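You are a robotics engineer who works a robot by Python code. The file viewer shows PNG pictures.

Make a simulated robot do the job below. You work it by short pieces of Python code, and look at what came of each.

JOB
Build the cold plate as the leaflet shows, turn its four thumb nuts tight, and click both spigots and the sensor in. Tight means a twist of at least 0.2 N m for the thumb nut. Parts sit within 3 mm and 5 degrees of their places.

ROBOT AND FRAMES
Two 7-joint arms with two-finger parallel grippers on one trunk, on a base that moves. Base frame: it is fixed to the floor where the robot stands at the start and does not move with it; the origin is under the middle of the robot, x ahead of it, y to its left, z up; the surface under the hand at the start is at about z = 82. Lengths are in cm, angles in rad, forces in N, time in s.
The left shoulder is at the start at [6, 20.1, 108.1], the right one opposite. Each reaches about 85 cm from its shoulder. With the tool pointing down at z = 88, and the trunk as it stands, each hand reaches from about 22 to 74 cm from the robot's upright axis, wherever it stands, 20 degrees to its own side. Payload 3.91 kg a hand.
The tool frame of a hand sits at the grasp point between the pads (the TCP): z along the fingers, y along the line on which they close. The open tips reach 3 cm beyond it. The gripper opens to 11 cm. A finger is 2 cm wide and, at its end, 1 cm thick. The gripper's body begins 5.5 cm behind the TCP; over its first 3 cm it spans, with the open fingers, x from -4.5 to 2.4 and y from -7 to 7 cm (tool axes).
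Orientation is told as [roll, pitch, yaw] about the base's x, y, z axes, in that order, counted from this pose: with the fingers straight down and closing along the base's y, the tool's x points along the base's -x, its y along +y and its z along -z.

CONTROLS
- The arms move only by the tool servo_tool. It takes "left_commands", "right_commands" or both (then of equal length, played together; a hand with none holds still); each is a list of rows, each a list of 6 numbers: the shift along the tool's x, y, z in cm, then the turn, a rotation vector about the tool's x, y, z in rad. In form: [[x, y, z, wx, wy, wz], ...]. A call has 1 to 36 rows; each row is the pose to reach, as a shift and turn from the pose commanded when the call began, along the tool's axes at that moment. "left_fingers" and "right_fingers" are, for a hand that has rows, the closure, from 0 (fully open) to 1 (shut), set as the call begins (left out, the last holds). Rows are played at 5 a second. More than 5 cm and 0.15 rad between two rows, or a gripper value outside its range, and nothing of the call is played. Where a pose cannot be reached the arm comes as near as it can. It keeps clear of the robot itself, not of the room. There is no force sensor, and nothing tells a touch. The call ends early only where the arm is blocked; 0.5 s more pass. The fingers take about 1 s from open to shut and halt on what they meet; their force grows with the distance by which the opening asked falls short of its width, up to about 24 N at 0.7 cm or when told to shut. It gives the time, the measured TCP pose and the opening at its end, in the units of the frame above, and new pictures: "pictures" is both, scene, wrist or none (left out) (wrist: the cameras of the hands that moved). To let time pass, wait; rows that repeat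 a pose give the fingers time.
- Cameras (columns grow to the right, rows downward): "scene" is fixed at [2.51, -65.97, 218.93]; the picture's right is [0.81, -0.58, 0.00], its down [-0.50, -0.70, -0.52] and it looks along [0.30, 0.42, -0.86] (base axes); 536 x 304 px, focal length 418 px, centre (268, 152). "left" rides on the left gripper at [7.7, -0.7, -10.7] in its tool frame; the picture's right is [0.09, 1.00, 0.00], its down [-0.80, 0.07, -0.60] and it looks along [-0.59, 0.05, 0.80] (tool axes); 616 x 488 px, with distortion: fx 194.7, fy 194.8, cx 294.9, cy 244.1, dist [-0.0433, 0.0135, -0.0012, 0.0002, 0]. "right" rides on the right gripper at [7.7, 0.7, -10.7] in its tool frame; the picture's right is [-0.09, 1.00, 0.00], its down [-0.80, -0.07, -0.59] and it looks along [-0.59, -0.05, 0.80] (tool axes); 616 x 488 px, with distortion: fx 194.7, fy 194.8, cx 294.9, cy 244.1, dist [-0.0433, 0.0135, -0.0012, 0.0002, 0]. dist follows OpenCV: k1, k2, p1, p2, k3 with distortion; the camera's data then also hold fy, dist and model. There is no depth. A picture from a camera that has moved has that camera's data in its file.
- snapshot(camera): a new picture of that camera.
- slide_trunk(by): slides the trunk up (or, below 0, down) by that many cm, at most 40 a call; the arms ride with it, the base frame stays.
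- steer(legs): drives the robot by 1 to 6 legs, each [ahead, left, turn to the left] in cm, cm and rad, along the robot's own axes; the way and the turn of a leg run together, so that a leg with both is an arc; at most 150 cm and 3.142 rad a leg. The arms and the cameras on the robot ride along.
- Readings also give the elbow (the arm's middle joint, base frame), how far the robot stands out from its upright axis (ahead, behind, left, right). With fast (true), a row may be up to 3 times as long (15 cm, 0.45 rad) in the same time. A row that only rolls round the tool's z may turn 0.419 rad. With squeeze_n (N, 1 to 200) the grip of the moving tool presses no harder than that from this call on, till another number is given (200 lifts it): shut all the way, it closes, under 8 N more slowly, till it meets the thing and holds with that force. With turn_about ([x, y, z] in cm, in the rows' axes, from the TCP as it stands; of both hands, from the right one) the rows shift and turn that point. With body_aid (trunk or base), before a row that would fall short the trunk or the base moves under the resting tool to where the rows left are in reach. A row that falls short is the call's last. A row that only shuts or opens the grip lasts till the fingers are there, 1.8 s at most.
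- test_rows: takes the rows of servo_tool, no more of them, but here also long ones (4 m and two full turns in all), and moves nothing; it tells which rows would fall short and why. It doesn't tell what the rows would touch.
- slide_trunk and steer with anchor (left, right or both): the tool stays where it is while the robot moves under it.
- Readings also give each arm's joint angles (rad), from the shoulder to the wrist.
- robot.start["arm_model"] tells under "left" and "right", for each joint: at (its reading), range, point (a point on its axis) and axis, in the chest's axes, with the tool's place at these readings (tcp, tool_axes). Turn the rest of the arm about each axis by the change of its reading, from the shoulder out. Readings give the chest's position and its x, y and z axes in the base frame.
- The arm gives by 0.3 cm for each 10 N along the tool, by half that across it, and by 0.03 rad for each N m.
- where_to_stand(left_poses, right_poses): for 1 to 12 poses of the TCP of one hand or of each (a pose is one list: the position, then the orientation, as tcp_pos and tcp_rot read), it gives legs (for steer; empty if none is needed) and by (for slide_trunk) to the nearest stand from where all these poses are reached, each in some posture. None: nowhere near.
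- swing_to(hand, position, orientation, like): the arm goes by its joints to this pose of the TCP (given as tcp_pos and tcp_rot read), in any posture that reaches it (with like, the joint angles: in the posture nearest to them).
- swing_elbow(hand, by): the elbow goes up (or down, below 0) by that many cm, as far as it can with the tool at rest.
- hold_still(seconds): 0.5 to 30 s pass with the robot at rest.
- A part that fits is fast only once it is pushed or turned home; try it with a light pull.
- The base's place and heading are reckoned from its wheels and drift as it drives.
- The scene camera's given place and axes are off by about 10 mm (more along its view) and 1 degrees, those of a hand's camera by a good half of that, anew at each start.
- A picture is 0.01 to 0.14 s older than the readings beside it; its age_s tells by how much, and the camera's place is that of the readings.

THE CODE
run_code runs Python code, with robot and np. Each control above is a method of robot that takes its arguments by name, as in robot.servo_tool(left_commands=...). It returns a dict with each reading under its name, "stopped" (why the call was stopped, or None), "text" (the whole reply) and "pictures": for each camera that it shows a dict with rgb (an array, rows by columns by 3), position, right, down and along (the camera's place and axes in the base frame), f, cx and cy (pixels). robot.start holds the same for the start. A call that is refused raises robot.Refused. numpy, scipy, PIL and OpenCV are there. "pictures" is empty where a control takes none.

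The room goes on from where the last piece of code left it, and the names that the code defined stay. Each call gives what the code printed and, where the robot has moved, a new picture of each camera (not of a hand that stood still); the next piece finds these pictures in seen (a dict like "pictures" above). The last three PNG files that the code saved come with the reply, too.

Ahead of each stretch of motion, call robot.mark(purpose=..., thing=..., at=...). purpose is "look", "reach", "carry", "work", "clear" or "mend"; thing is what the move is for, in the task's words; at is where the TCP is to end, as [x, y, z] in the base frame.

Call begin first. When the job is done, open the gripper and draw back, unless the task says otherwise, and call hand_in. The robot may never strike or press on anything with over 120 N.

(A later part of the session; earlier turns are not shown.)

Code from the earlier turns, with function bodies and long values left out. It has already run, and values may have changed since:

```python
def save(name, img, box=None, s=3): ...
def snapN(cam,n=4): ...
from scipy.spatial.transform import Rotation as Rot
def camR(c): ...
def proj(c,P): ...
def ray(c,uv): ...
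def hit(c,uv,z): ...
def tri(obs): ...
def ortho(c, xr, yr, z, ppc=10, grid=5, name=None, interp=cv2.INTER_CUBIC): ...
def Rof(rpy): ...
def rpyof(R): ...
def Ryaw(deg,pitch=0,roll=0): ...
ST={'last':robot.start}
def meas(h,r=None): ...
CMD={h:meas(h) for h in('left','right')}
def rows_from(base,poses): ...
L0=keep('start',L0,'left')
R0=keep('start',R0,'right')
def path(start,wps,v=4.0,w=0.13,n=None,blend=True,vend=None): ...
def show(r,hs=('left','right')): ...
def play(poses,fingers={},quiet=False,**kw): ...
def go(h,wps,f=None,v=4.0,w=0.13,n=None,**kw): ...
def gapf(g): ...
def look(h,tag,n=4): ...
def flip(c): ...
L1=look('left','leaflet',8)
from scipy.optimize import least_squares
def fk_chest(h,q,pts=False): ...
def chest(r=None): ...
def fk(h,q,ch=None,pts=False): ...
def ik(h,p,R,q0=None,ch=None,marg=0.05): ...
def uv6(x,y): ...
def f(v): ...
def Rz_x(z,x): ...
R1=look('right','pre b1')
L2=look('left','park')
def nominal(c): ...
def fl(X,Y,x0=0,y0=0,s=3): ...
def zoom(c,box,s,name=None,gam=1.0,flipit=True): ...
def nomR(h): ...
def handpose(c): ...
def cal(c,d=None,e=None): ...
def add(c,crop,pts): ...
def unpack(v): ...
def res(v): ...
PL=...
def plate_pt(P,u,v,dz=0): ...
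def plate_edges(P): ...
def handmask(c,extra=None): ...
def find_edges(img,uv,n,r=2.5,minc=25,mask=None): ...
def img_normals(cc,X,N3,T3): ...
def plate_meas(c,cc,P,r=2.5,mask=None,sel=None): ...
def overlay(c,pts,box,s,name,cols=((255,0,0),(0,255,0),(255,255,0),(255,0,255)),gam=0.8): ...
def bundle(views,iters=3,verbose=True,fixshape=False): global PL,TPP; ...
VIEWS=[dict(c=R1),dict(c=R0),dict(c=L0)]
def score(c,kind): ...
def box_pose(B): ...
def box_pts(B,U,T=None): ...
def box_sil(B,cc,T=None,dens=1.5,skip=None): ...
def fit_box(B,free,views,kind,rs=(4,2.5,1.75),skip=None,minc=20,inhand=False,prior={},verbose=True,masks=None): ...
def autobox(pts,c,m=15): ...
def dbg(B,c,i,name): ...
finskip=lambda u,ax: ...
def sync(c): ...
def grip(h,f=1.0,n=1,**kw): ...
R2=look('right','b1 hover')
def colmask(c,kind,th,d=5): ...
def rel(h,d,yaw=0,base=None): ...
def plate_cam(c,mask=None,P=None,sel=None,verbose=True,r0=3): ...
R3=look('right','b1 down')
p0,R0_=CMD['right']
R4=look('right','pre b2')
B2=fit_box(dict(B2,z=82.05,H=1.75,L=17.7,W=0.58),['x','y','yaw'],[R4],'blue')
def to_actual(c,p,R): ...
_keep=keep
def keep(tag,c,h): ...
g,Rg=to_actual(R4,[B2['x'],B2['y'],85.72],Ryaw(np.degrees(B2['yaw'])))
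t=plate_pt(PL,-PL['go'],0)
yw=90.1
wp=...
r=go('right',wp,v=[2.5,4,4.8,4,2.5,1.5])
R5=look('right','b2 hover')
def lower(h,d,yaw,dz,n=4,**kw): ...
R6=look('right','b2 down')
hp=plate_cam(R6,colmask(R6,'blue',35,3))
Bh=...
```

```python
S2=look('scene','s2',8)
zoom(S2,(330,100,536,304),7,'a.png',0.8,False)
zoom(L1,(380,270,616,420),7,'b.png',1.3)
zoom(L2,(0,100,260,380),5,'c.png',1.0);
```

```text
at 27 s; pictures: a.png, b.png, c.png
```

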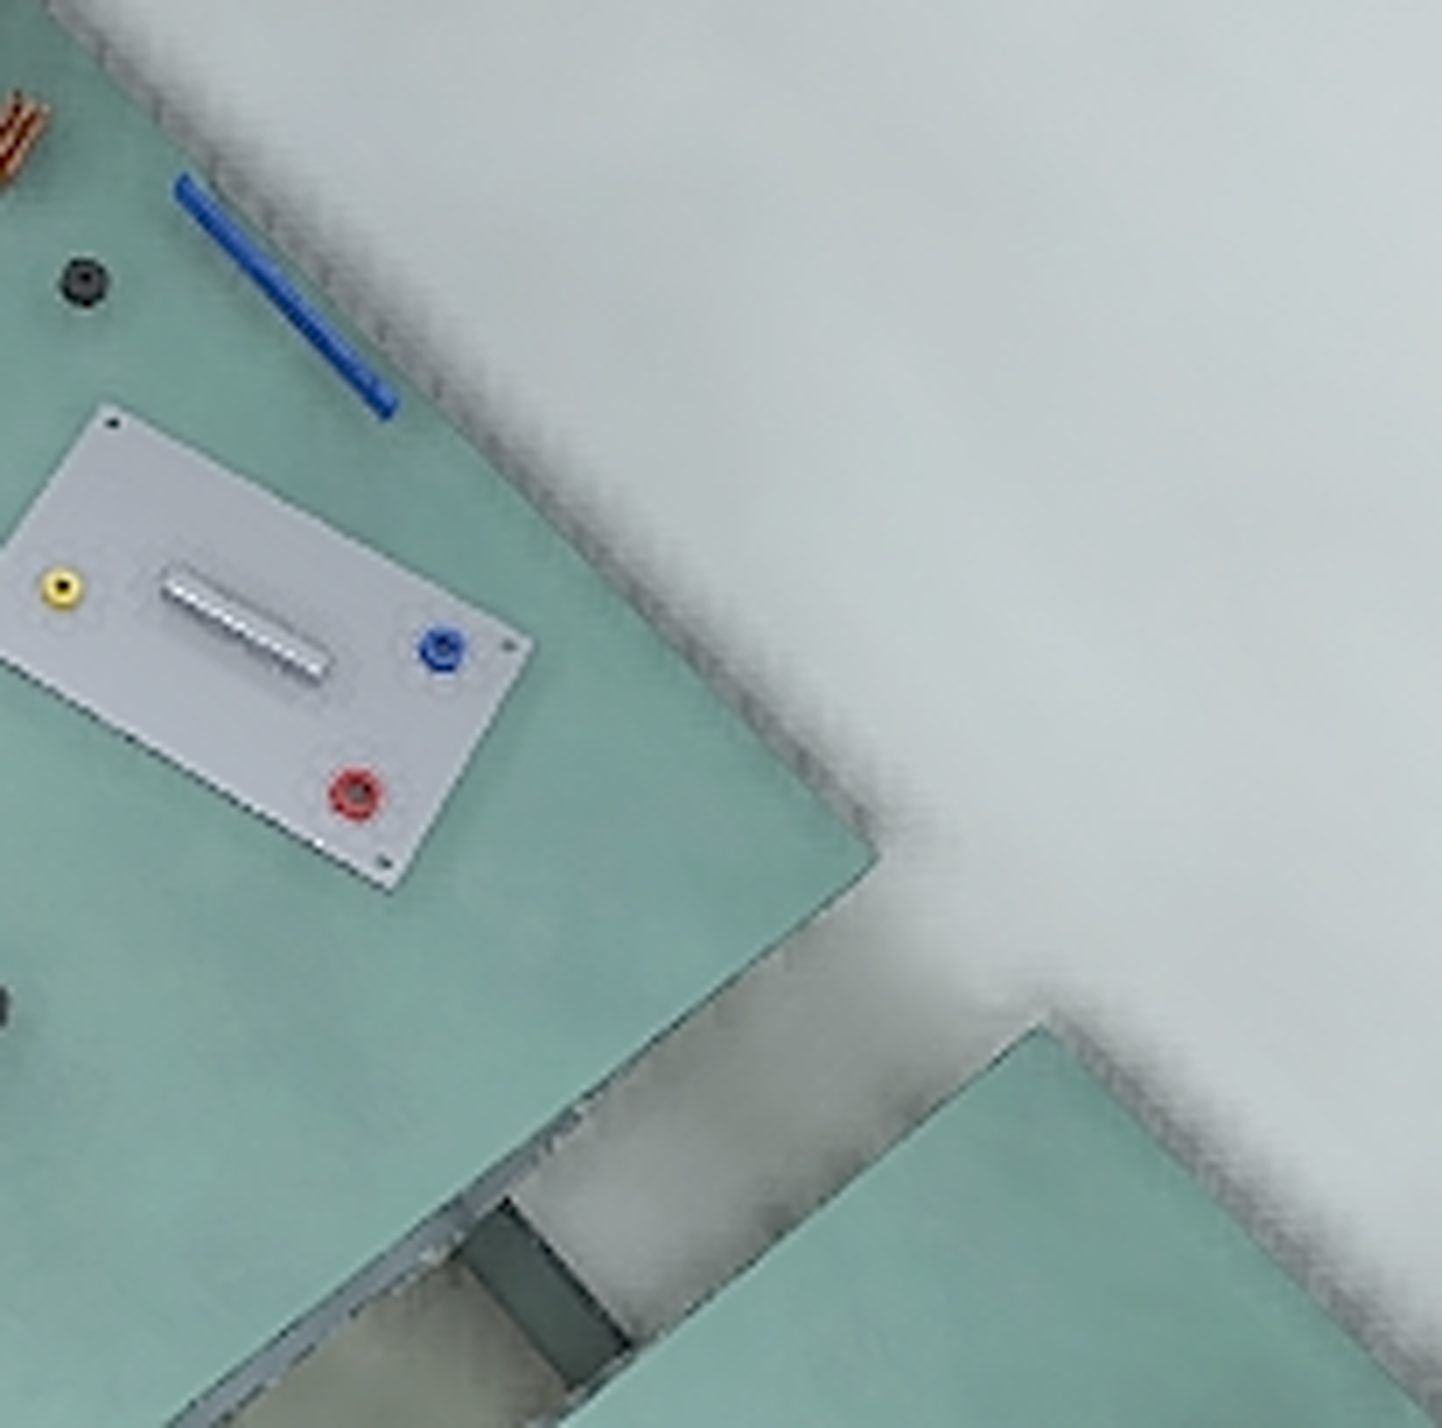

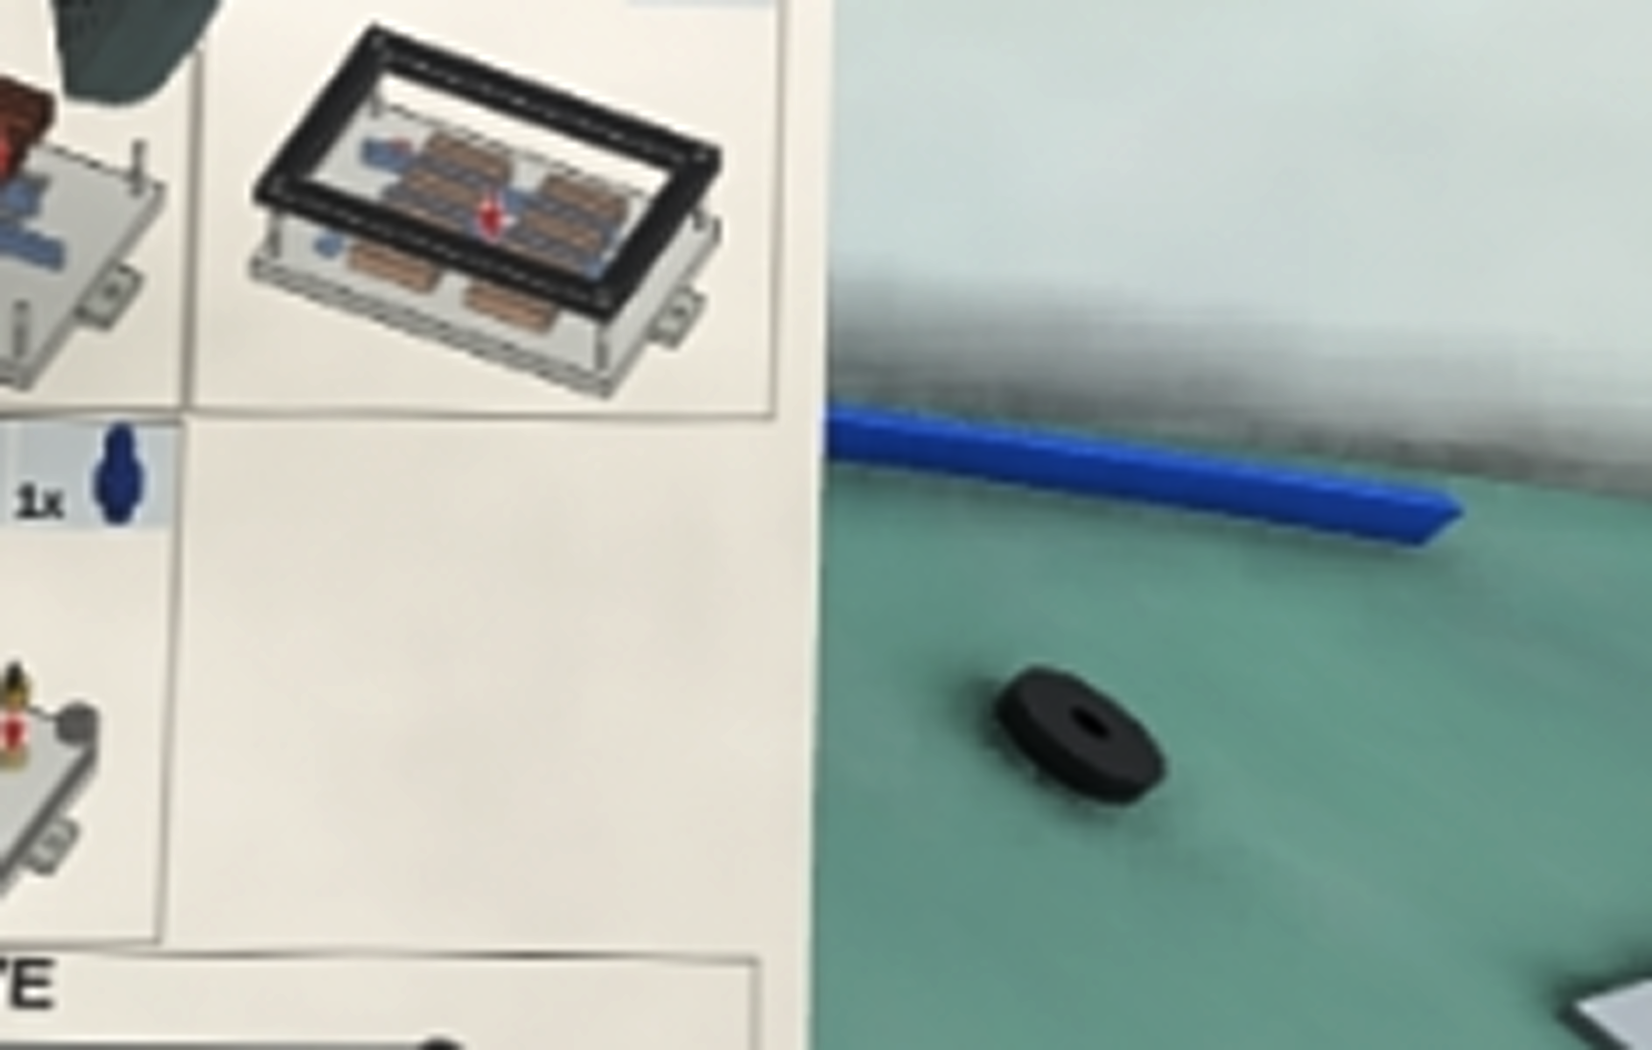

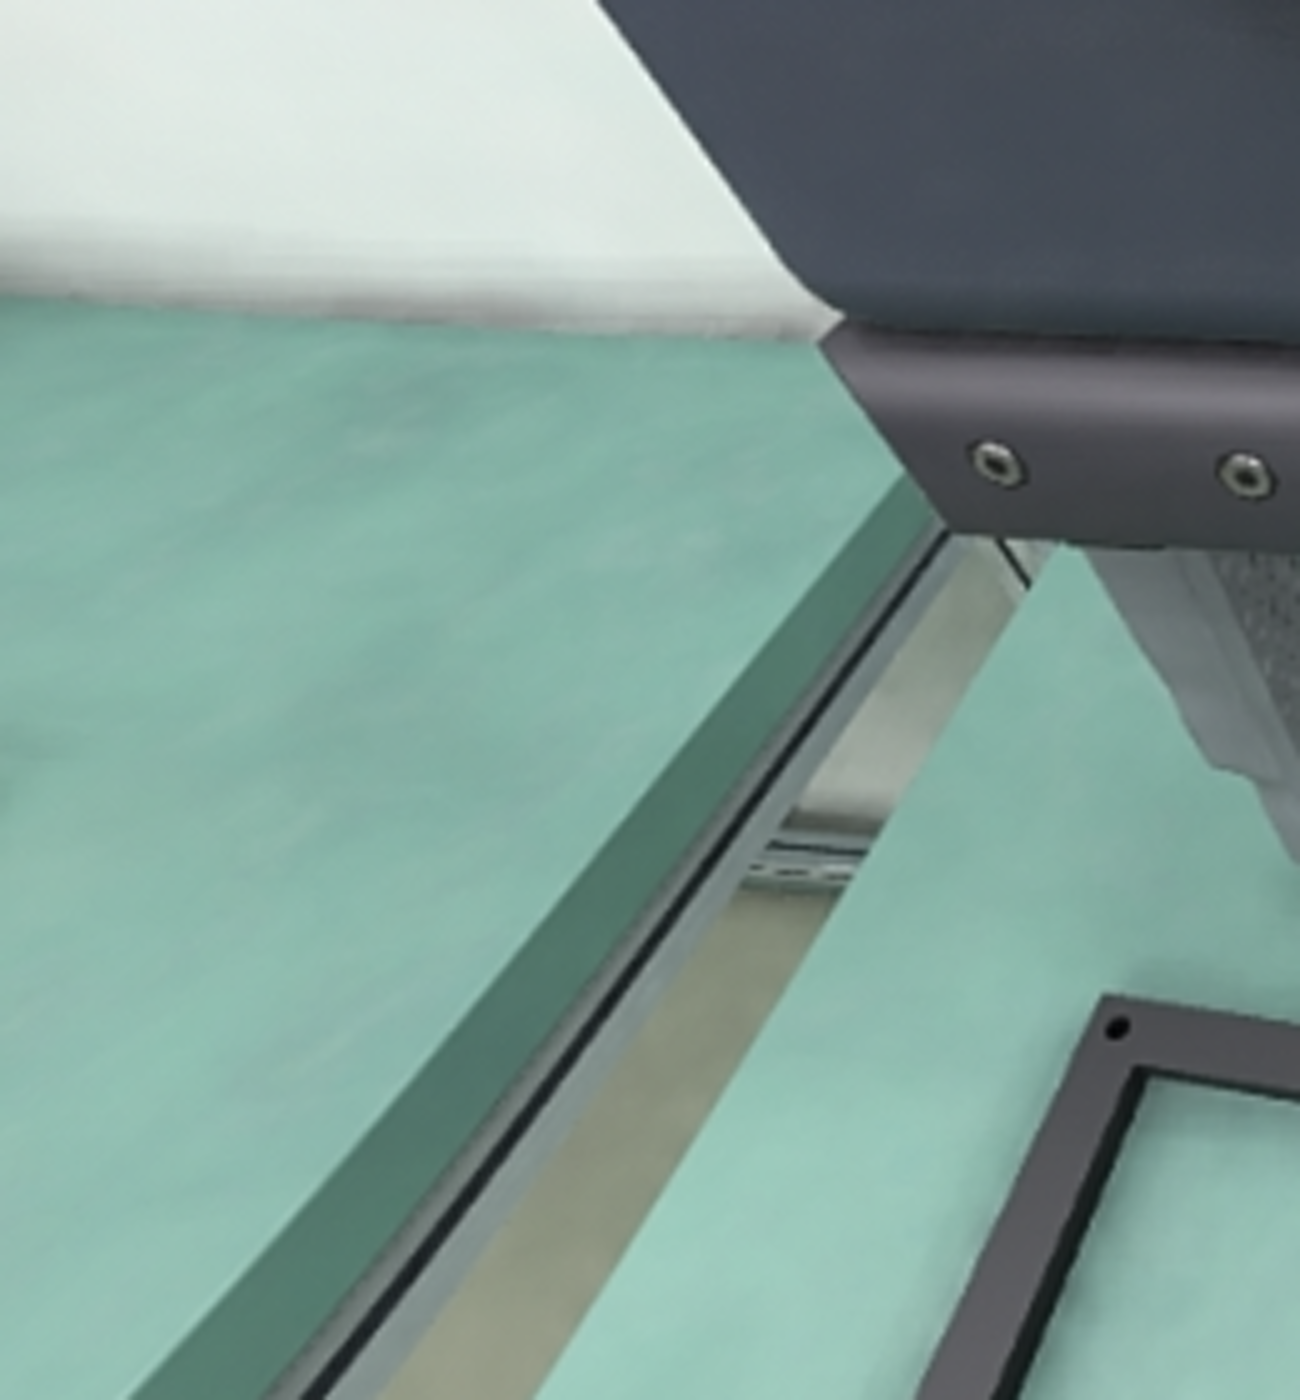

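```python
def sc(X,Y,x0,y0,s): return np.array([x0+(X+.5)/s-.5,y0+(Y+.5)/s-.5])
cs=cal(S2)
print('skirting foot',hit(cs,sc(568,1388,330,100,7),0),hit(cs,sc(450,1250,330,100,7),0))
for z in(6,8,10,12): print('skirting top',z,hit(cs,sc(635,1347,330,100,7),z).round(1),hit(cal(L2),fl(840,830,0,100,5),z).round(1))
print('left view foot',hit(cal(L2),fl(790,888,0,100,5),0))
print('table corner',hit(cs,sc(879,857,330,100,7),82.05),'edge',hit(cal(L1),fl(1550,483,380,270,7),82.05))
print('b3 ends',hit(cs,sc(183,180,330,100,7),83.8),hit(cs,sc(395,405,330,100,7),83.8))
B3=fit_box(dict(B2,x=82.0,y=-18.3,yaw=np.radians(87.5)),['x','y','yaw'],[S2,L1],'blue',rs=(5,3,2),masks=[np.ones((304,536),np.uint8),(np.arange(616)[None,:]<112).astype(np.uint8)*np.ones((488,1),np.uint8)])
print(hit(cal(L1),fl(1424,546,380,270,7),82.05))
F0=dict(z=82.05,L=5.55,W=2.2,H=1.72)
FIN={}
for k,(x,y,yw,vs) in dict(a=(49.7,29.7,9,[L2,R0,L0,R1,R2]),b=(47.4,18,54,[L2,R0,L0,R2]),c=(48.3,0,55,[R0,L0]),d=(58,-8.3,30,[R0,L0]),e=(37.5,-37.5,105,[R1,R0,R4]),f=(77,-1.7,25,[S2]),g=(59.3,54.3,70,[L2,L0]),h=(66.8,60,88,[L2])).items():
    FIN[k]=fit_box(dict(F0,x=x,y=y,yaw=np.radians(yw)),['x','y','yaw'],vs,'orange',skip=finskip)
zoom(R4,(480,140,616,330),7,'a.png',1.0)
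zoom(R0,(400,130,616,420),5,'b.png',1.0);
```

```text
skirting foot [ 86.01878871 -69.72200081   0.        ] [ 85.95110416 -57.7223137    0.        ]
skirting top 6 [ 89.6 -70.3   6. ] [ 93.2 156.6   6. ]
skirting top 8 [ 88.7 -70.3   8. ] [ 92.1 154.7   8. ]
skirting top 10 [ 87.9 -70.2  10. ] [ 91.1 152.7  10. ]
skirting top 12 [ 87.1 -70.2  12. ] [ 90.1 150.8  12. ]
left view foot [ 87.23124175 164.22411813   0.        ]
table corner [ 85.23323771 -58.70403905  82.05      ] edge [ 84.89989017 -32.47036125  82.05      ]
b3 ends [82.95165828 -9.28426351 83.8       ] [ 82.56077966 -26.65416874  83.8       ]
{'x': 82.589, 'y': -17.643, 'yaw': np.float64(88.09)} sd [0.026 0.056 0.005] n [63, 51] rms px 0.70
[ 81.92214007 -26.33909328  82.05      ]
{'x': 49.7, 'y': 29.829, 'yaw': np.float64(9.11)} sd [0.031 0.012 0.008] n [25, 25, 25, 21, 0] rms px 0.46
{'x': 47.437, 'y': 18.175, 'yaw': np.float64(53.24)} sd [0.018 0.02  0.006] n [21, 25, 25, 20] rms px 0.62
{'x': 48.971, 'y': 0.03, 'yaw': np.float64(53.62)} sd [0.017 0.02  0.011] n [22, 24] rms px 0.26
{'x': 58.121, 'y': -8.706, 'yaw': np.float64(33.71)} sd [0.026 0.022 0.013] n [25, 20] rms px 0.22
{'x': 37.344, 'y': -37.641, 'yaw': np.float64(106.64)} sd [0.012 0.025 0.006] n [22, 25, 22] rms px 0.68
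{'x': 77.419, 'y': -1.122, 'yaw': np.float64(24.74)} sd [0.075 0.047 0.018] n [24] rms px 0.13
{'x': 59.552, 'y': 54.557, 'yaw': np.float64(67.6)} sd [0.021 0.021 0.012] n [25, 7] rms px 0.35
{'x': 66.89, 'y': 60.347, 'yaw': np.float64(90.48)} sd [0.029 0.027 0.02 ] n [14] rms px 0.05
at 27 s; pictures: a.png, b.png
```

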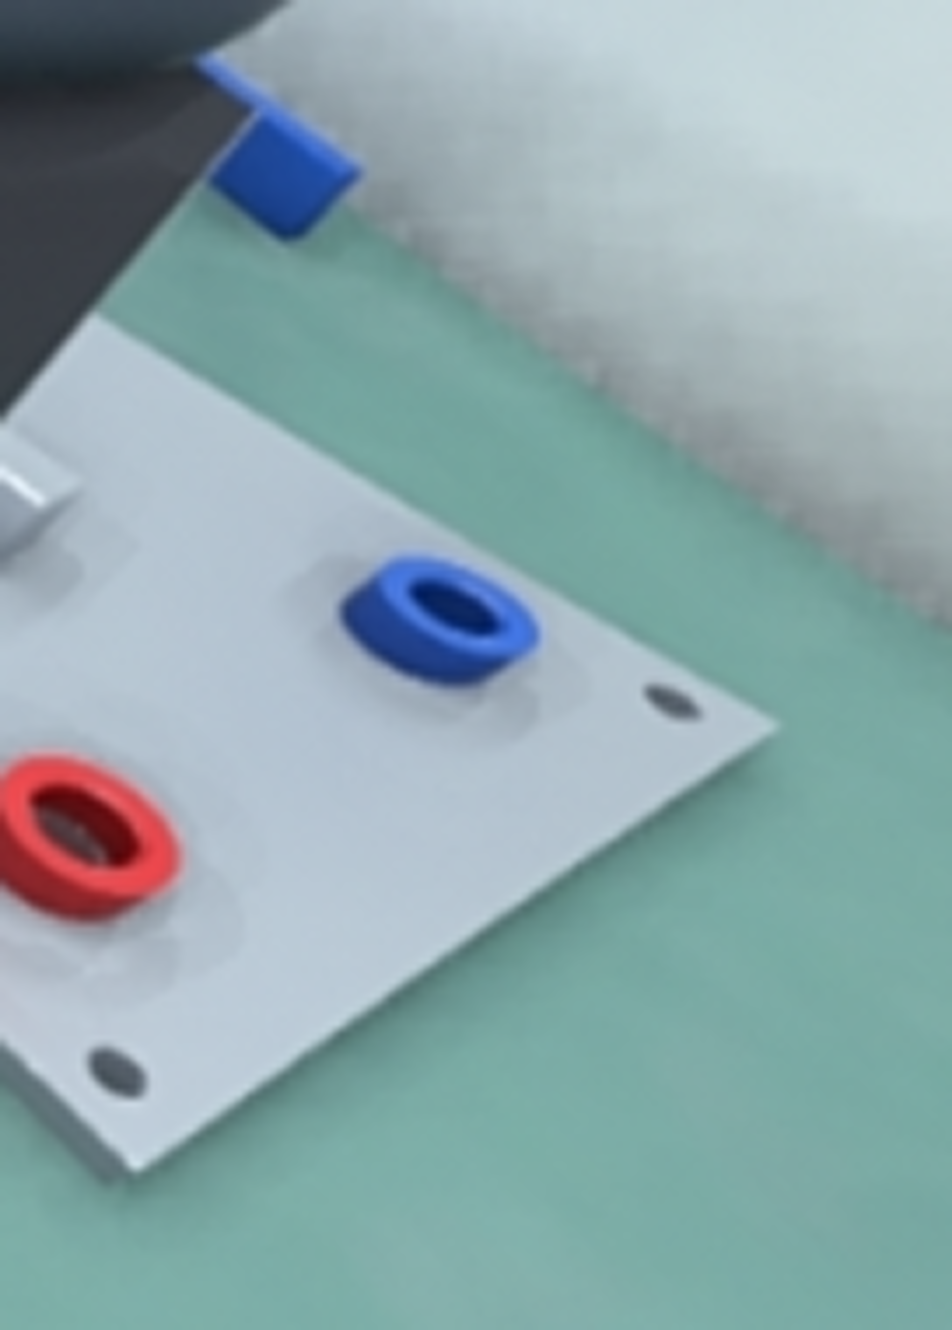

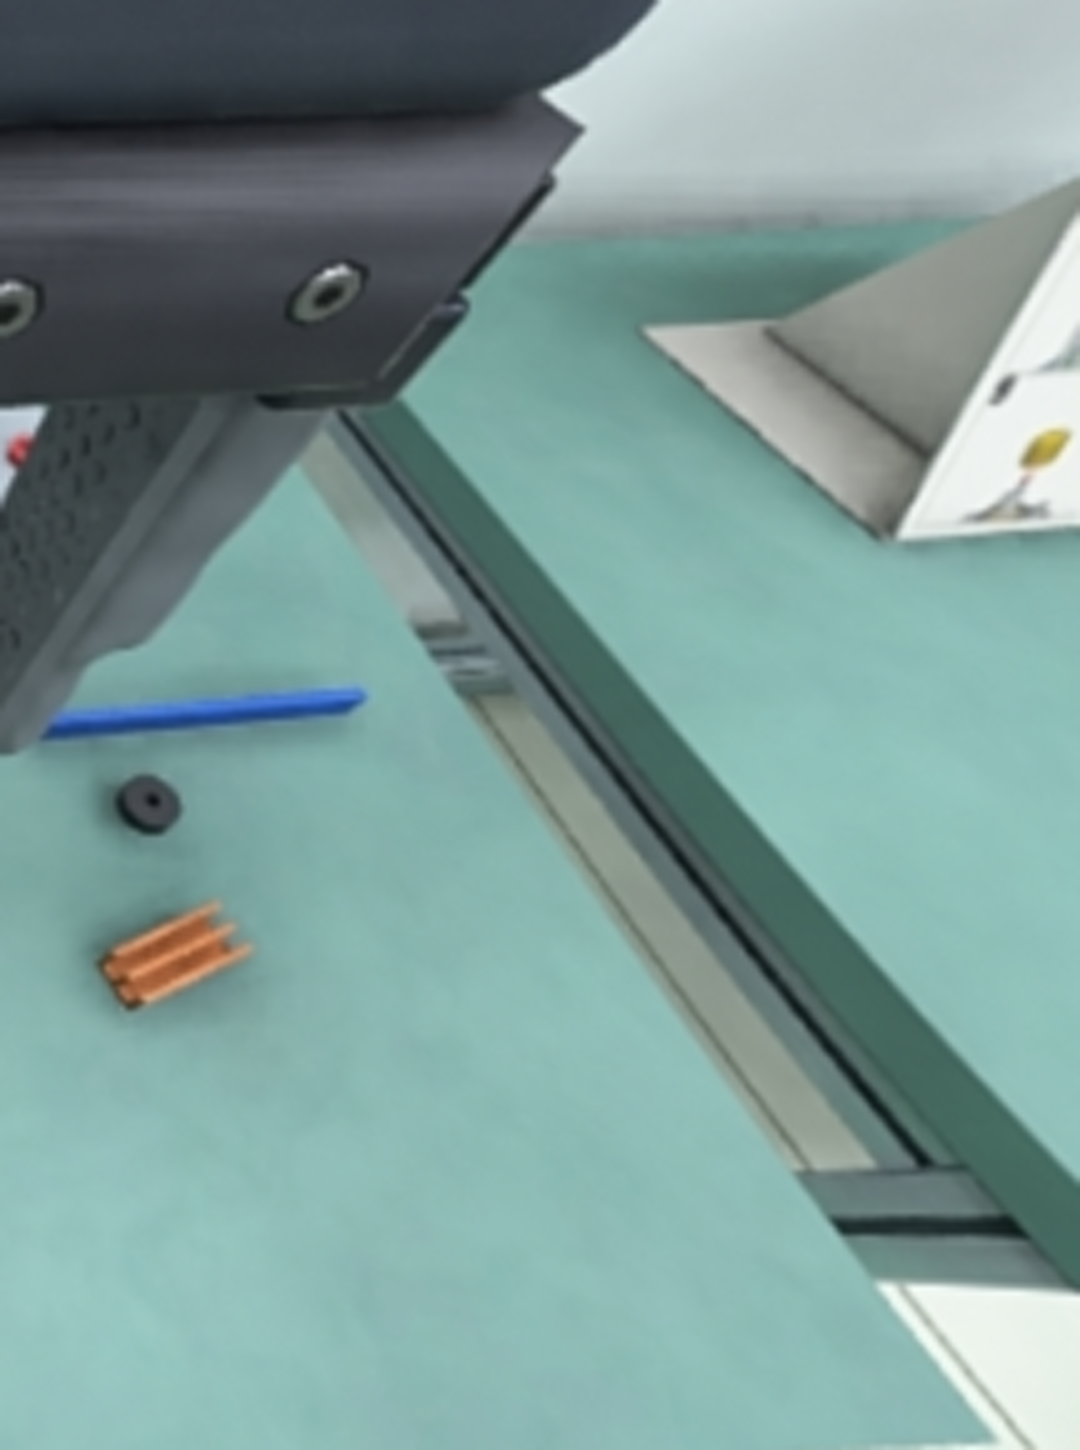

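```python
def tilt(axis_az,deg):
    """lean the tool so that its tips point toward azimuth axis_az"""
    a=np.radians(axis_az); return Rot.from_rotvec(np.radians(-deg)*np.array([-np.sin(a),np.cos(a),0])).as_matrix()
def tst(h,wps,off=(0,0,0),short=True):
    ps=path(CMD[h],[(np.array(p,float)-off,R) for p,R in wps],v=12,w=0.4)
    t=robot.test_rows(**{h+'_commands':rows_from(CMD[h],ps[-36:])})['text']
    return t[:170] if short else t
up=lambda off:(CMD['right'][0]+[3,0,10]+off,CMD['right'][1])
for off in ((9,12,6),(10,12,6),(11,12,6),(11,8,6),(12,12,6)):
    off=np.array(off,float); print(off)
    Rb=tilt(-2,20)@Ryaw(88); pb=np.array([82.5,-17.6,82.15])-3.85*Rb[:,2]
    print(' baffle',tst('right',[up(off),(pb+[-4,0,8],Rb),(pb,Rb)],off))
    for tl in (0,10):
        Rf=tilt(115,tl)@Ryaw(115); pf=np.array([77.4,-1.1,82.7])-3*Rf[:,2]
        print(' fin f',tl,tst('right',[up(off),(pf+[-2,-2,8],Rf),(pf,Rf)],off))
    print(' groove',tst('right',[up(off),([42,12.6,96],Ryaw(90)),([36.5,12.6,92],Ryaw(90)),([36.5,12.6,86.7],Ryaw(90))],off))
    for yw in(0,180):
        print(' pocket R',yw,tst('right',[up(off),([44,7,96],Ryaw(90)),([38.1,7,92],Ryaw(yw)),([38.1,7,86.7],Ryaw(yw))],off))
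    print(' fin h',tst('left',[([66.9,60.3,95],Ryaw(0)),([66.9,60.3,85.7],Ryaw(0))],off))
    for x in(38.1,34.9): print(' pocket L',x,tst('left',[([45,25,96],Ryaw(0)),([x,15.2,92],Ryaw(0)),([x,15.2,86.7],Ryaw(0))],off))
```

```text
[ 9. 12.  6.]
 baffle every row is in reach
 fin f 0 every row is in reach
 fin f 10 every row is in reach
 groove every row is in reach
 pocket R 0 every row is in reach
 pocket R 180 every row is in reach
 fin h every row is in reach
 pocket L 38.1 left hand would fall short: row 5, 6, 7 (row 5: the arm would meet the other arm; short by 8.7 cm and 0.0 rad; the last pose is in reach with the trunk moved by -45.0 cm;
 pocket L 34.9 left hand would fall short: row 5, 6, 7 (row 5: the arm would meet the other arm; short by 10.0 cm and 0.0 rad; the last pose is in reach with the trunk moved by -5.0 cm;
[10. 12.  6.]
 baffle every row is in reach
 fin f 0 every row is in reach
 fin f 10 every row is in reach
 groove every row is in reach
 pocket R 0 every row is in reach
 pocket R 180 every row is in reach
 fin h every row is in reach
 pocket L 38.1 left hand would fall short: row 5, 6, 7 (row 5: the arm would meet the other arm; short by 9.0 cm and 0.0 rad; the last pose is in reach with the trunk moved by -45.0 cm;
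 pocket L 34.9 left hand would fall short: row 5, 6, 7 (row 5: the arm would meet the other arm; short by 10.5 cm and 0.0 rad; the last pose is in reach with the trunk moved by -5.0 cm;
[11. 12.  6.]
 baffle every row is in reach
 fin f 0 every row is in reach
 fin f 10 every row is in reach
 groove every row is in reach
 pocket R 0 right hand would fall short: row 9 (row 9: the arm would meet the robot's body; short by 0.5 cm and 0.0 rad; the last pose is in reach with the trunk moved by -5.0 cm; wi
 pocket R 180 every row is in reach
 fin h every row is in reach
 pocket L 38.1 left hand would fall short: row 5, 6, 7 (row 5: the arm would meet the other arm; short by 9.2 cm and 0.0 rad; the last pose is in reach with the trunk moved by -40.0 cm;
 pocket L 34.9 left hand would fall short: row 5, 6, 7 (row 5: the arm would meet the other arm; short by 10.7 cm and 0.0 rad; the last pose is in reach with the trunk moved by -5.0 cm;
[11.  8.  6.]
 baffle every row is in reach
 fin f 0 every row is in reach
 fin f 10 every row is in reach
 groove every row is in reach
 pocket R 0 right hand would fall short: row 8 (row 8: the arm would meet the robot's body; short by 0.4 cm and 0.0 rad; the last pose is in reach with the trunk moved by -5.0 cm; wi
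 pocket R 180 every row is in reach
 fin h every row is in reach
 pocket L 38.1 left hand would fall short: row 5, 6, 7 (row 5: the arm would meet the other arm; short by 5.3 cm and 0.0 rad; the last pose is in reach with the trunk moved by -35.0 cm;
 pocket L 34.9 left hand would fall short: row 5, 6, 7 (row 5: the arm would meet the other arm; short by 6.6 cm and 0.0 rad; the last pose is in reach with the trunk moved by -5.0 cm; 
[12. 12.  6.]
 baffle every row is in reach
 fin f 0 every row is in reach
 fin f 10 every row is in reach
 groove every row is in reach
 pocket R 0 right hand would fall short: row 9 (row 9: the arm would meet the robot's body; short by 0.5 cm and 0.0 rad; the last pose is in reach with the trunk moved by -5.0 cm; wi
 pocket R 180 every row is in reach
 fin h every row is in reach
 pocket L 38.1 left hand would fall short: row 5, 6, 7 (row 5: the arm would meet the other arm; short by 9.3 cm and 0.0 rad; the last pose is in reach with the trunk moved by -5.0 cm; 
 pocket L 34.9 left hand would fall short: row 5, 6, 7 (row 5: the arm would meet the other arm; short by 10.6 cm and 0.0 rad; the last pose is in reach with the trunk moved by -5.0 cm;
at 27 s; pictures: scene
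```

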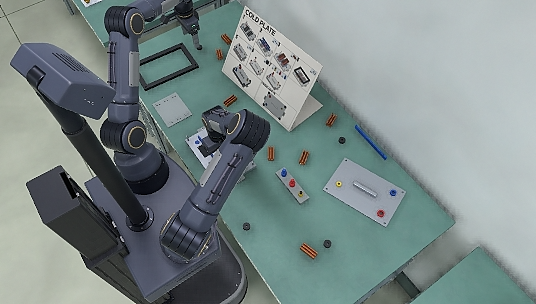

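```python
VIEWS.append(dict(c=R6,mask=colmask(R6,'blue',35,3),sel=lambda E:~((E[:,4]==1)&(E[:,1]<1))))
robot.mark(purpose='clear',thing='second baffle',at=(CMD['right'][0]+[0,0,4]).tolist())
r=play({'right':[rel('right',[0,0,0.1])]},{'right':gapf(2.2)},quiet=True)
robot.mark(purpose='reach',thing='third baffle',at=[81.2,-17.6,85.8])
p0,R0_=CMD['right']; Rb=tilt(-2,20)@Ryaw(88)
go('right',[(p0+[0,0,3.5],R0_),([39,2,94],R0_),([50,-14,94.5],tilt(-2,8)@Ryaw(89)),([66,-30,91],Rb)],v=[2.5,4,4.8,4.8])
R7=look('right','toward b3')
def after_body(r,before):
    ST['last']=r
    c0,R0c=chest(before); c1,R1c=chest(r); dR=R1c@R0c.T
    yaw=np.arctan2(dR[1,0],dR[0,0]); dR=Rot.from_euler('z',yaw).as_matrix()
    for h in CMD: CMD[h]=(c1+dR@(CMD[h][0]-c0),dR@CMD[h][1])
    show(r)
b=ST['last']; r=robot.slide_trunk(by=6.3); after_body(r,b); print(r['text'])
S3=look('scene','trunk up')
zoom(S3,(60,90,300,304),6,'a.png',0.7,False);
```

```text
right pos [ 65.64 -30.1   91.02] rpy° [-19.8   0.   87.9] gap 2.2 err [-0.36 -0.1   0.02] [ 0.     0.004 -0.001] q [ 0.38  0.93  0.42  1.21 -0.9   0.8  -1.22]
t 31.6 chest [0.27, 0.05, 108.13] stopped None
left pos [ 47.93  54.03 107.07] rpy° [-0.2 -0.2 -0.1] gap 7.99 err [0.04 0.08 0.08] [-0.001  0.005  0.   ] q [ 0.51  0.58 -0.13  1.11 -0.22  1.25 -0.56]
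right pos [ 65.77 -30.08  97.13] rpy° [-19.7  -0.1  88.1] gap 2.2 err [-0.26 -0.14 -0.  ] [0.001 0.006 0.001] q [ 0.39  0.93  0.44  1.21 -0.91  0.81 -1.22]
t 33.0 chest [0.3, 0.11, 114.26] stopped None
clock: 33.0
left_tcp_pos: [47.93, 54.03, 107.07]
left_tcp_rot: [-0.004, -0.003, -0.002]
left_finger_gap: 7.99
left_joint angles: [0.508, 0.585, -0.127, 1.112, -0.22, 1.246, -0.562]
left_elbow: [22.09, 38.27, 137.9]
right_tcp_pos: [65.77, -30.08, 97.13]
right_tcp_rot: [-0.343, -0.001, 1.537]
right_finger_gap: 2.2
right_joint angles: [0.393, 0.929, 0.436, 1.213, -0.911, 0.808, -1.215]
right_elbow: [31.06, -36.85, 129.85]
trunk travel left (down, up): [-58.8, 0.2]
robot x, y, heading: [0.12, -0.29, -0.0]
stands out: [69.2, 28.7, 59.6, 44.4]
chest position: [0.3, 0.11, 114.26]
chest axes: [[1.0, 0.0, -0.0026], [0.0, 1.0, -0.0004], [0.0026, 0.0004, 1.0]]
at 33 s; pictures: scene, right, left, a.png
```

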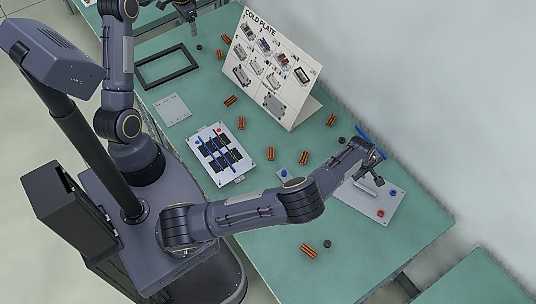

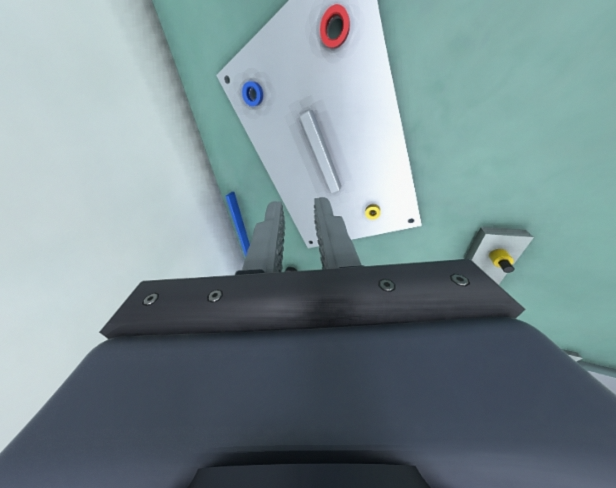

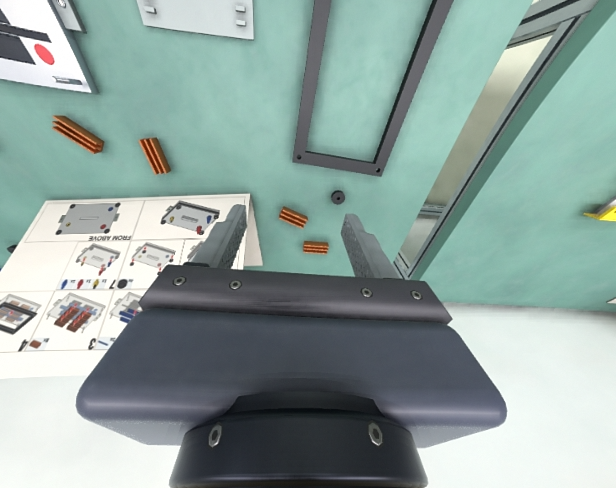

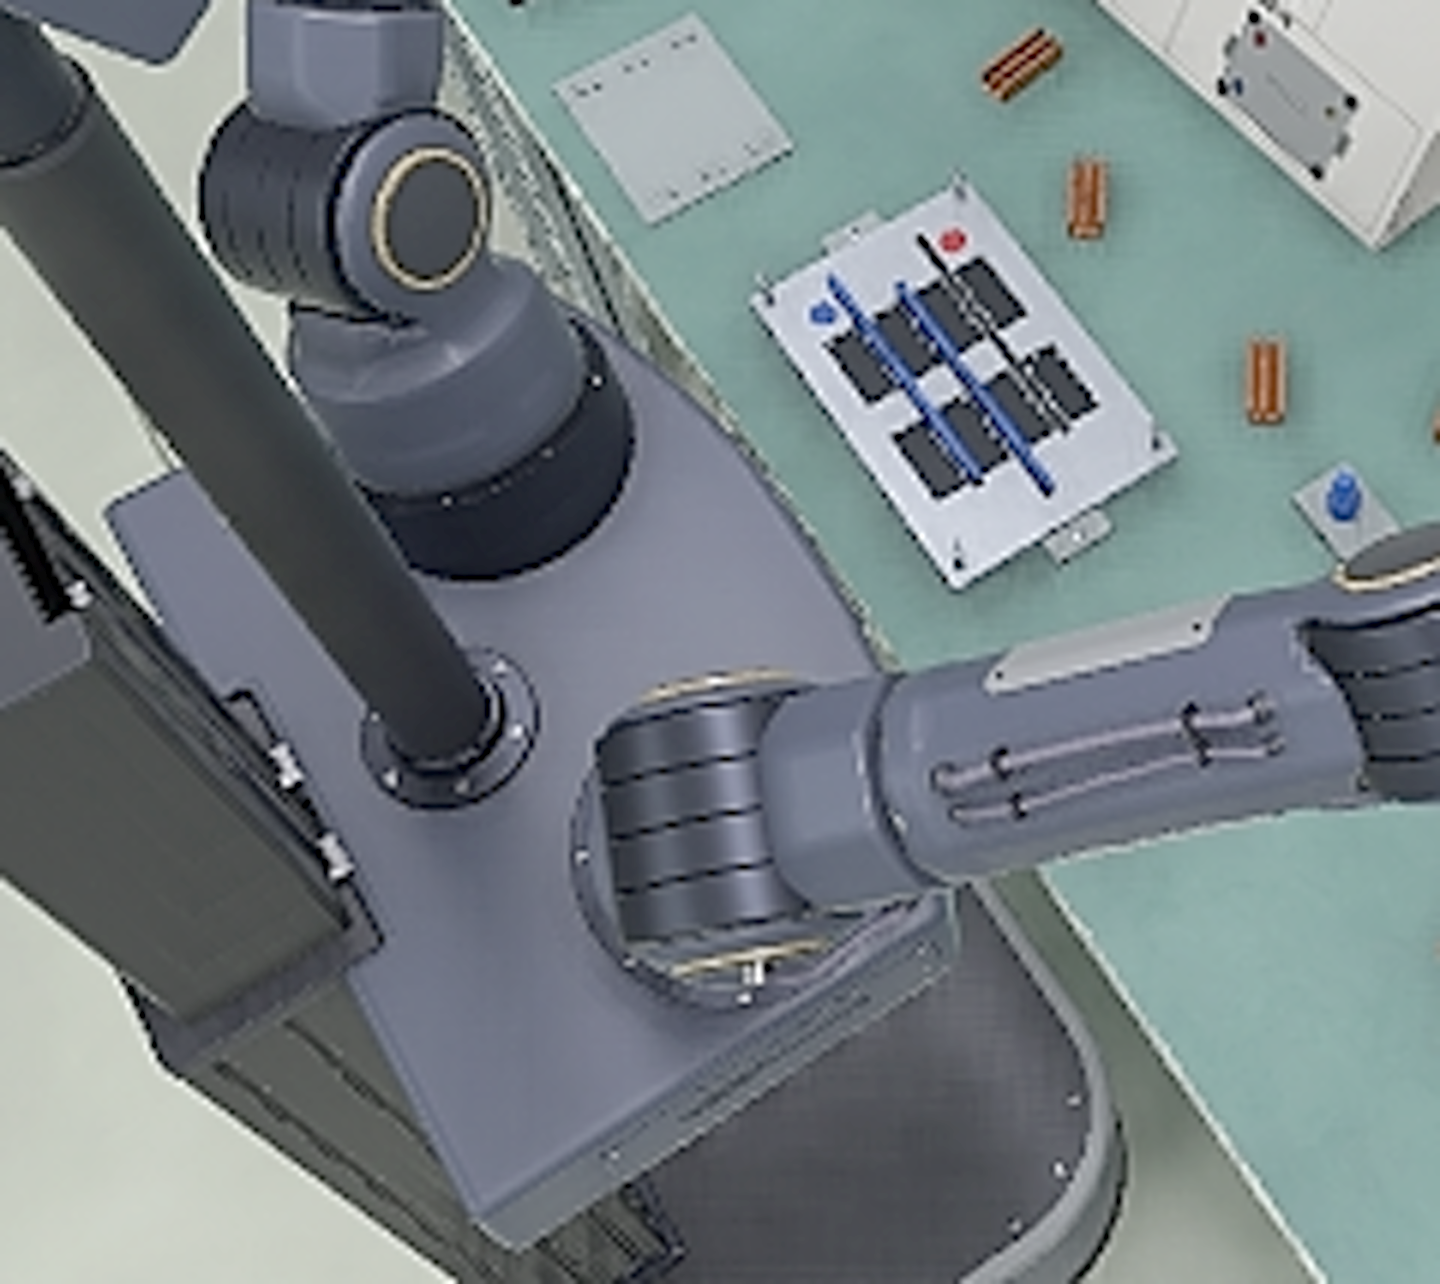

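```python
R8=look('right','trunk up'); L3=look('left','trunk up')
cs=cal(S3)
def f(v):
    x,z,w=v
    return np.r_[proj(cs,[x,w,z])-sc(105,512,60,90,6),proj(cs,[x,-w,z])-sc(478,1213,60,90,6)]
s=least_squares(f,[-10,90,22]); print(s.x,s.fun)
x,z,w=s.x
for uv in ((520,1252),(958,965),(745,1105)):
    d=ray(cs,sc(*uv,60,90,6)); t=(-w-0.5-cs['position'][1])/d[1]; print(np.round(cs['position']+t*d,1))
for uv in ((950,893),(745,1045)):
    d=ray(cs,sc(*uv,60,90,6)); t=(-w-cs['position'][1])/d[1]; print('top',np.round(cs['position']+t*d,1))
```

```text
[-12.21335916  97.59098724  22.62077206] [ 0.13787926 -0.07297758 -0.11865599  0.06280297]
[-12.2 -23.1  90.8]
[ 13.  -23.1  90.4]
[  0.4 -23.1  90.5]
top [ 13.9 -22.6  99. ]
top [  1.9 -22.6  96.8]
at 33 s; pictures: none, as the robot has not moved
```

```python
robot.mark(purpose='reach',thing='third baffle',at=[81.2,-17.6,85.8])
b=ST['last']; r=robot.steer(legs=[[9,12,0]]); after_body(r,b); print(r['text'])
R9=look('right','stand B'); L4=look('left','stand B')
B3=fit_box(dict(B3,x=82.3,y=-17.5),['x','y','yaw'],[R9],'blue',rs=(8,5,3,2))
overlay(R9,B3['_dbg'][0],(150,170,560,488),4,'a.png')
print(handpose(R9))
```

```text
left pos [ 57.02  66.19 107.07] rpy° [-0.2 -0.4 -0.2] gap 7.99 err [-0.01  0.13  0.2 ] [-0.001  0.001 -0.002] q [ 0.51  0.58 -0.13  1.11 -0.22  1.25 -0.56]
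right pos [ 74.89 -17.98  97.19] rpy° [-19.7  -0.1  88.1] gap 2.2 err [-0.35 -0.16  0.18] [0.001 0.006 0.   ] q [ 0.39  0.93  0.44  1.21 -0.91  0.81 -1.22]
t 34.7 chest [9.49, 12.18, 114.14] stopped None
clock: 34.7
left_tcp_pos: [57.02, 66.19, 107.07]
left_tcp_rot: [-0.004, -0.007, -0.003]
left_finger_gap: 7.99
left_joint angles: [0.508, 0.585, -0.127, 1.11, -0.22, 1.246, -0.562]
left_elbow: [31.46, 50.25, 137.56]
right_tcp_pos: [74.89, -17.98, 97.19]
right_tcp_rot: [-0.343, -0.001, 1.537]
right_finger_gap: 2.2
right_joint angles: [0.393, 0.929, 0.438, 1.21, -0.909, 0.81, -1.216]
right_elbow: [40.3, -24.55, 129.71]
trunk travel left (down, up): [-58.6, 0.4]
robot x, y, heading: [9.04, 12.38, 0.002]
stands out: [69.3, 28.7, 59.7, 44.3]
chest position: [9.49, 12.18, 114.14]
chest axes: [[1.0, 0.0008, -0.0027], [-0.0008, 1.0, -0.0008], [0.0027, 0.0008, 1.0]]
{'x': 83.006, 'y': -17.803, 'yaw': np.float64(88.2)} sd [0.013 0.011 0.003] n [43] rms px 0.27
(array([ 75.03164311, -18.04808887,  97.29070213]), array([[-3.56737451e-02, -9.40556629e-01,  3.37758214e-01],
       [-9.99363481e-01,  3.35317896e-02, -1.21758435e-02],
       [ 1.26432986e-04, -3.37977582e-01, -9.41154152e-01]]))
at 35 s; pictures: scene, right, left, a.png
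```

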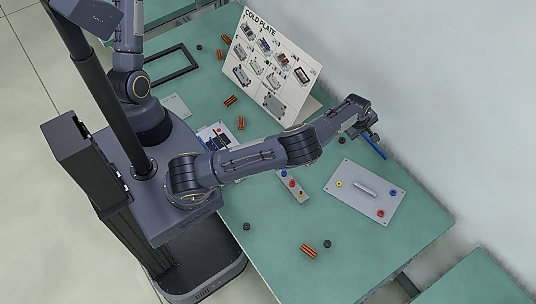

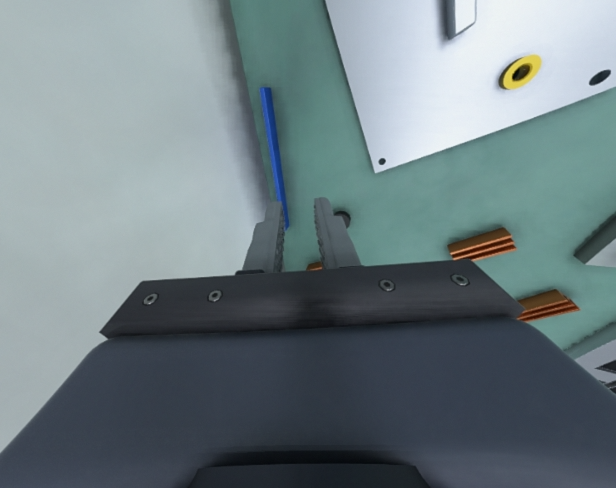

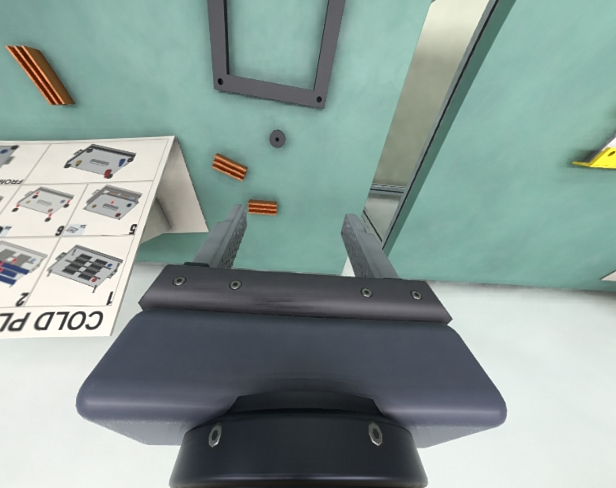

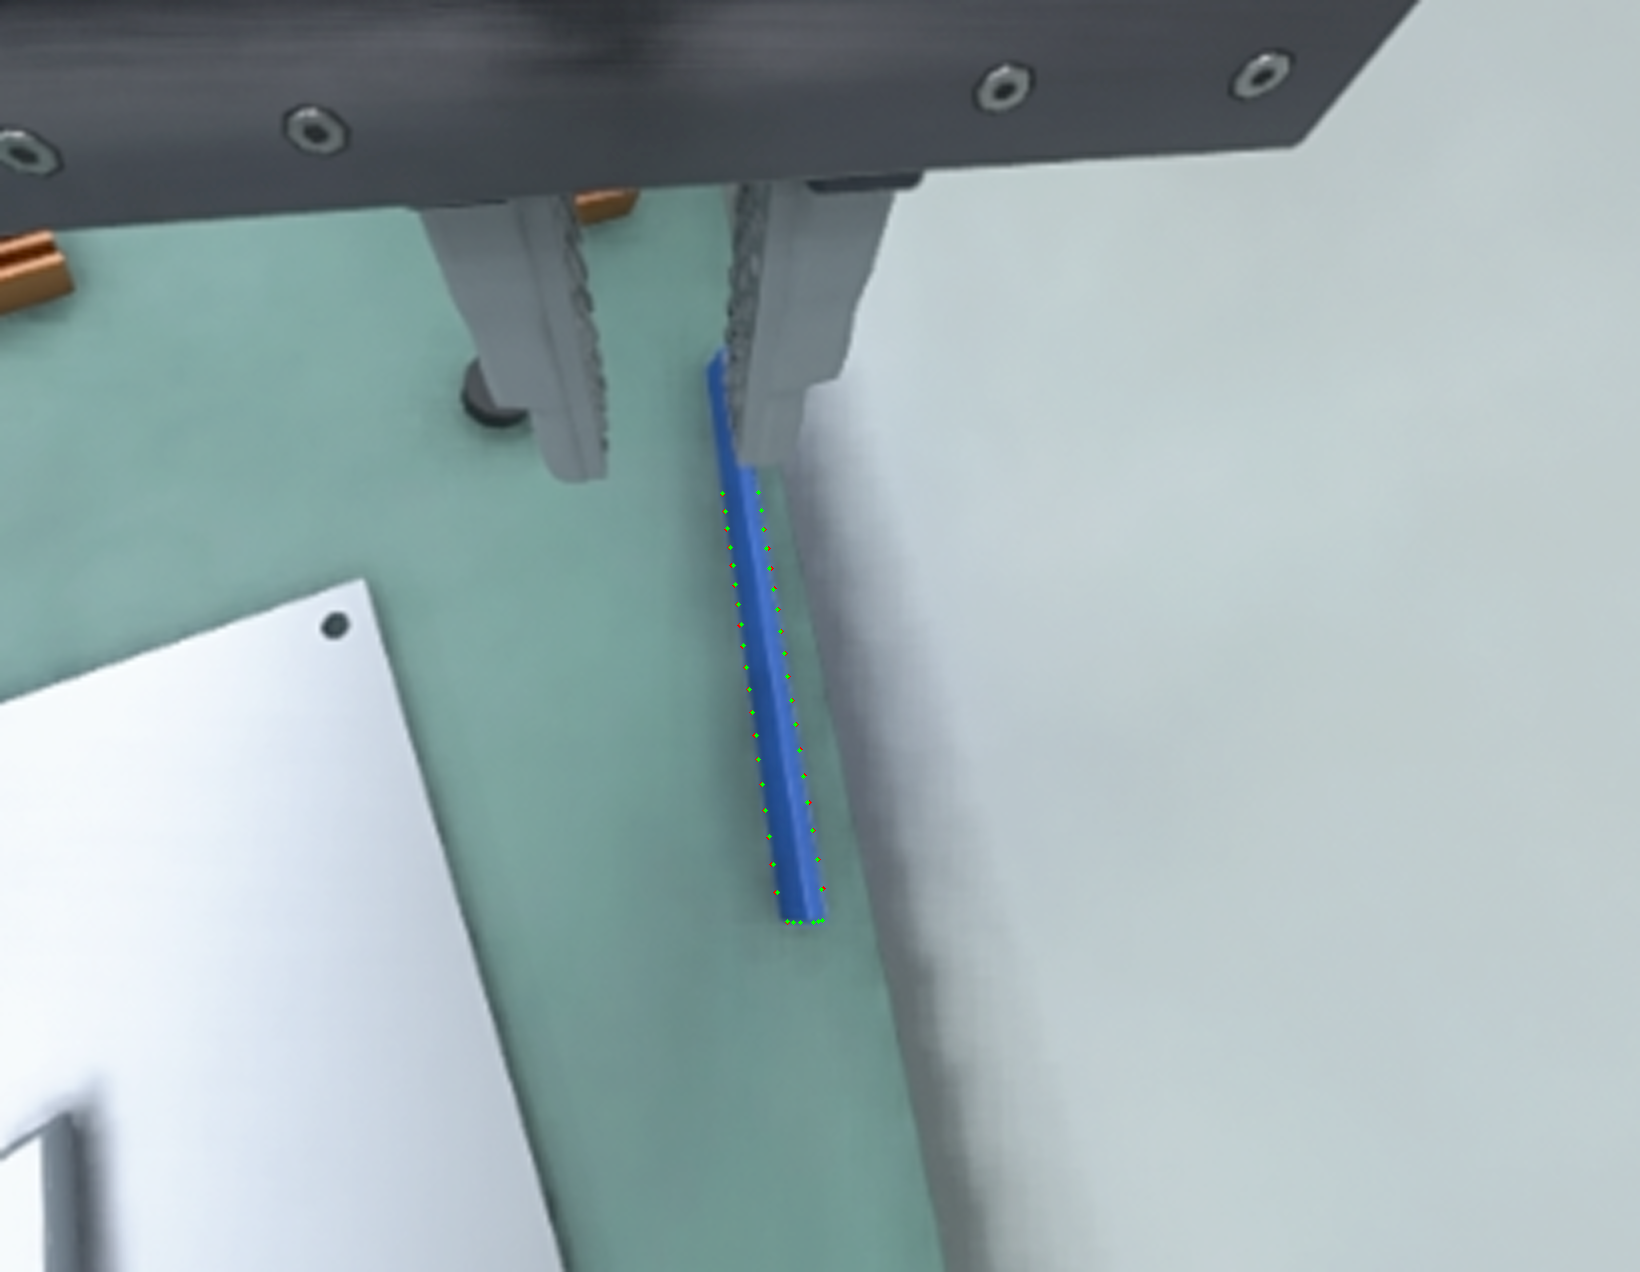

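```python
def b3pose(B,back=0):
    yw=np.degrees(B['yaw']); Rb=tilt(yw-90,20)@Ryaw(yw)
    return np.array([B['x']+0.15,B['y'],82.15])-(3.8+back)*Rb[:,2],Rb
pb,Rb=b3pose(B3,2.5); g,Rg=to_actual(R9,pb,Rb)
print(tst('right',[(g,Rg),to_actual(R9,*b3pose(B3,0))]))
go('right',[(g-3*Rg[:,2],Rg),(g,Rg)],v=[3,2])
R10=look('right','pre b3')
B3=fit_box(B3,['x','y','yaw'],[R10],'blue',rs=(5,3,2))
overlay(R10,B3['_dbg'][0],(200,190,460,488),4,'a.png')
print(handpose(R10)[0],np.degrees(rpyof(handpose(R10)[1])),b3pose(B3,2.5)[0])
fit_box(B3,['x','y','z','yaw'],[R9,R10],'blue',rs=(3,2));
```

```text
every row is in reach
right pos [ 80.84 -17.64  87.91] rpy° [-19.7  -0.1  88.1] gap 2.2 err [-0.38 -0.14  0.12] [ 0.001  0.01  -0.004] q [ 0.34  1.26  0.42  0.82 -0.91  0.81 -1.34]
t 36.3 chest [9.47, 12.13, 114.14] stopped None
{'x': 83.05, 'y': -17.717, 'yaw': np.float64(88.37)} sd [0.008 0.007 0.002] n [54] rms px 0.36
[ 81.06335463 -17.7182184   88.07988526] [-1.97238654e+01 -3.14621868e-03  8.80558601e+01] [ 81.04647029 -17.65573436  88.07006351]
{'x': 83.343, 'y': -17.84, 'z': 81.314, 'yaw': np.float64(88.38)} sd [0.026 0.011 0.062 0.001] n [45, 57] rms px 0.17
at 36 s; pictures: scene, right, a.png
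```

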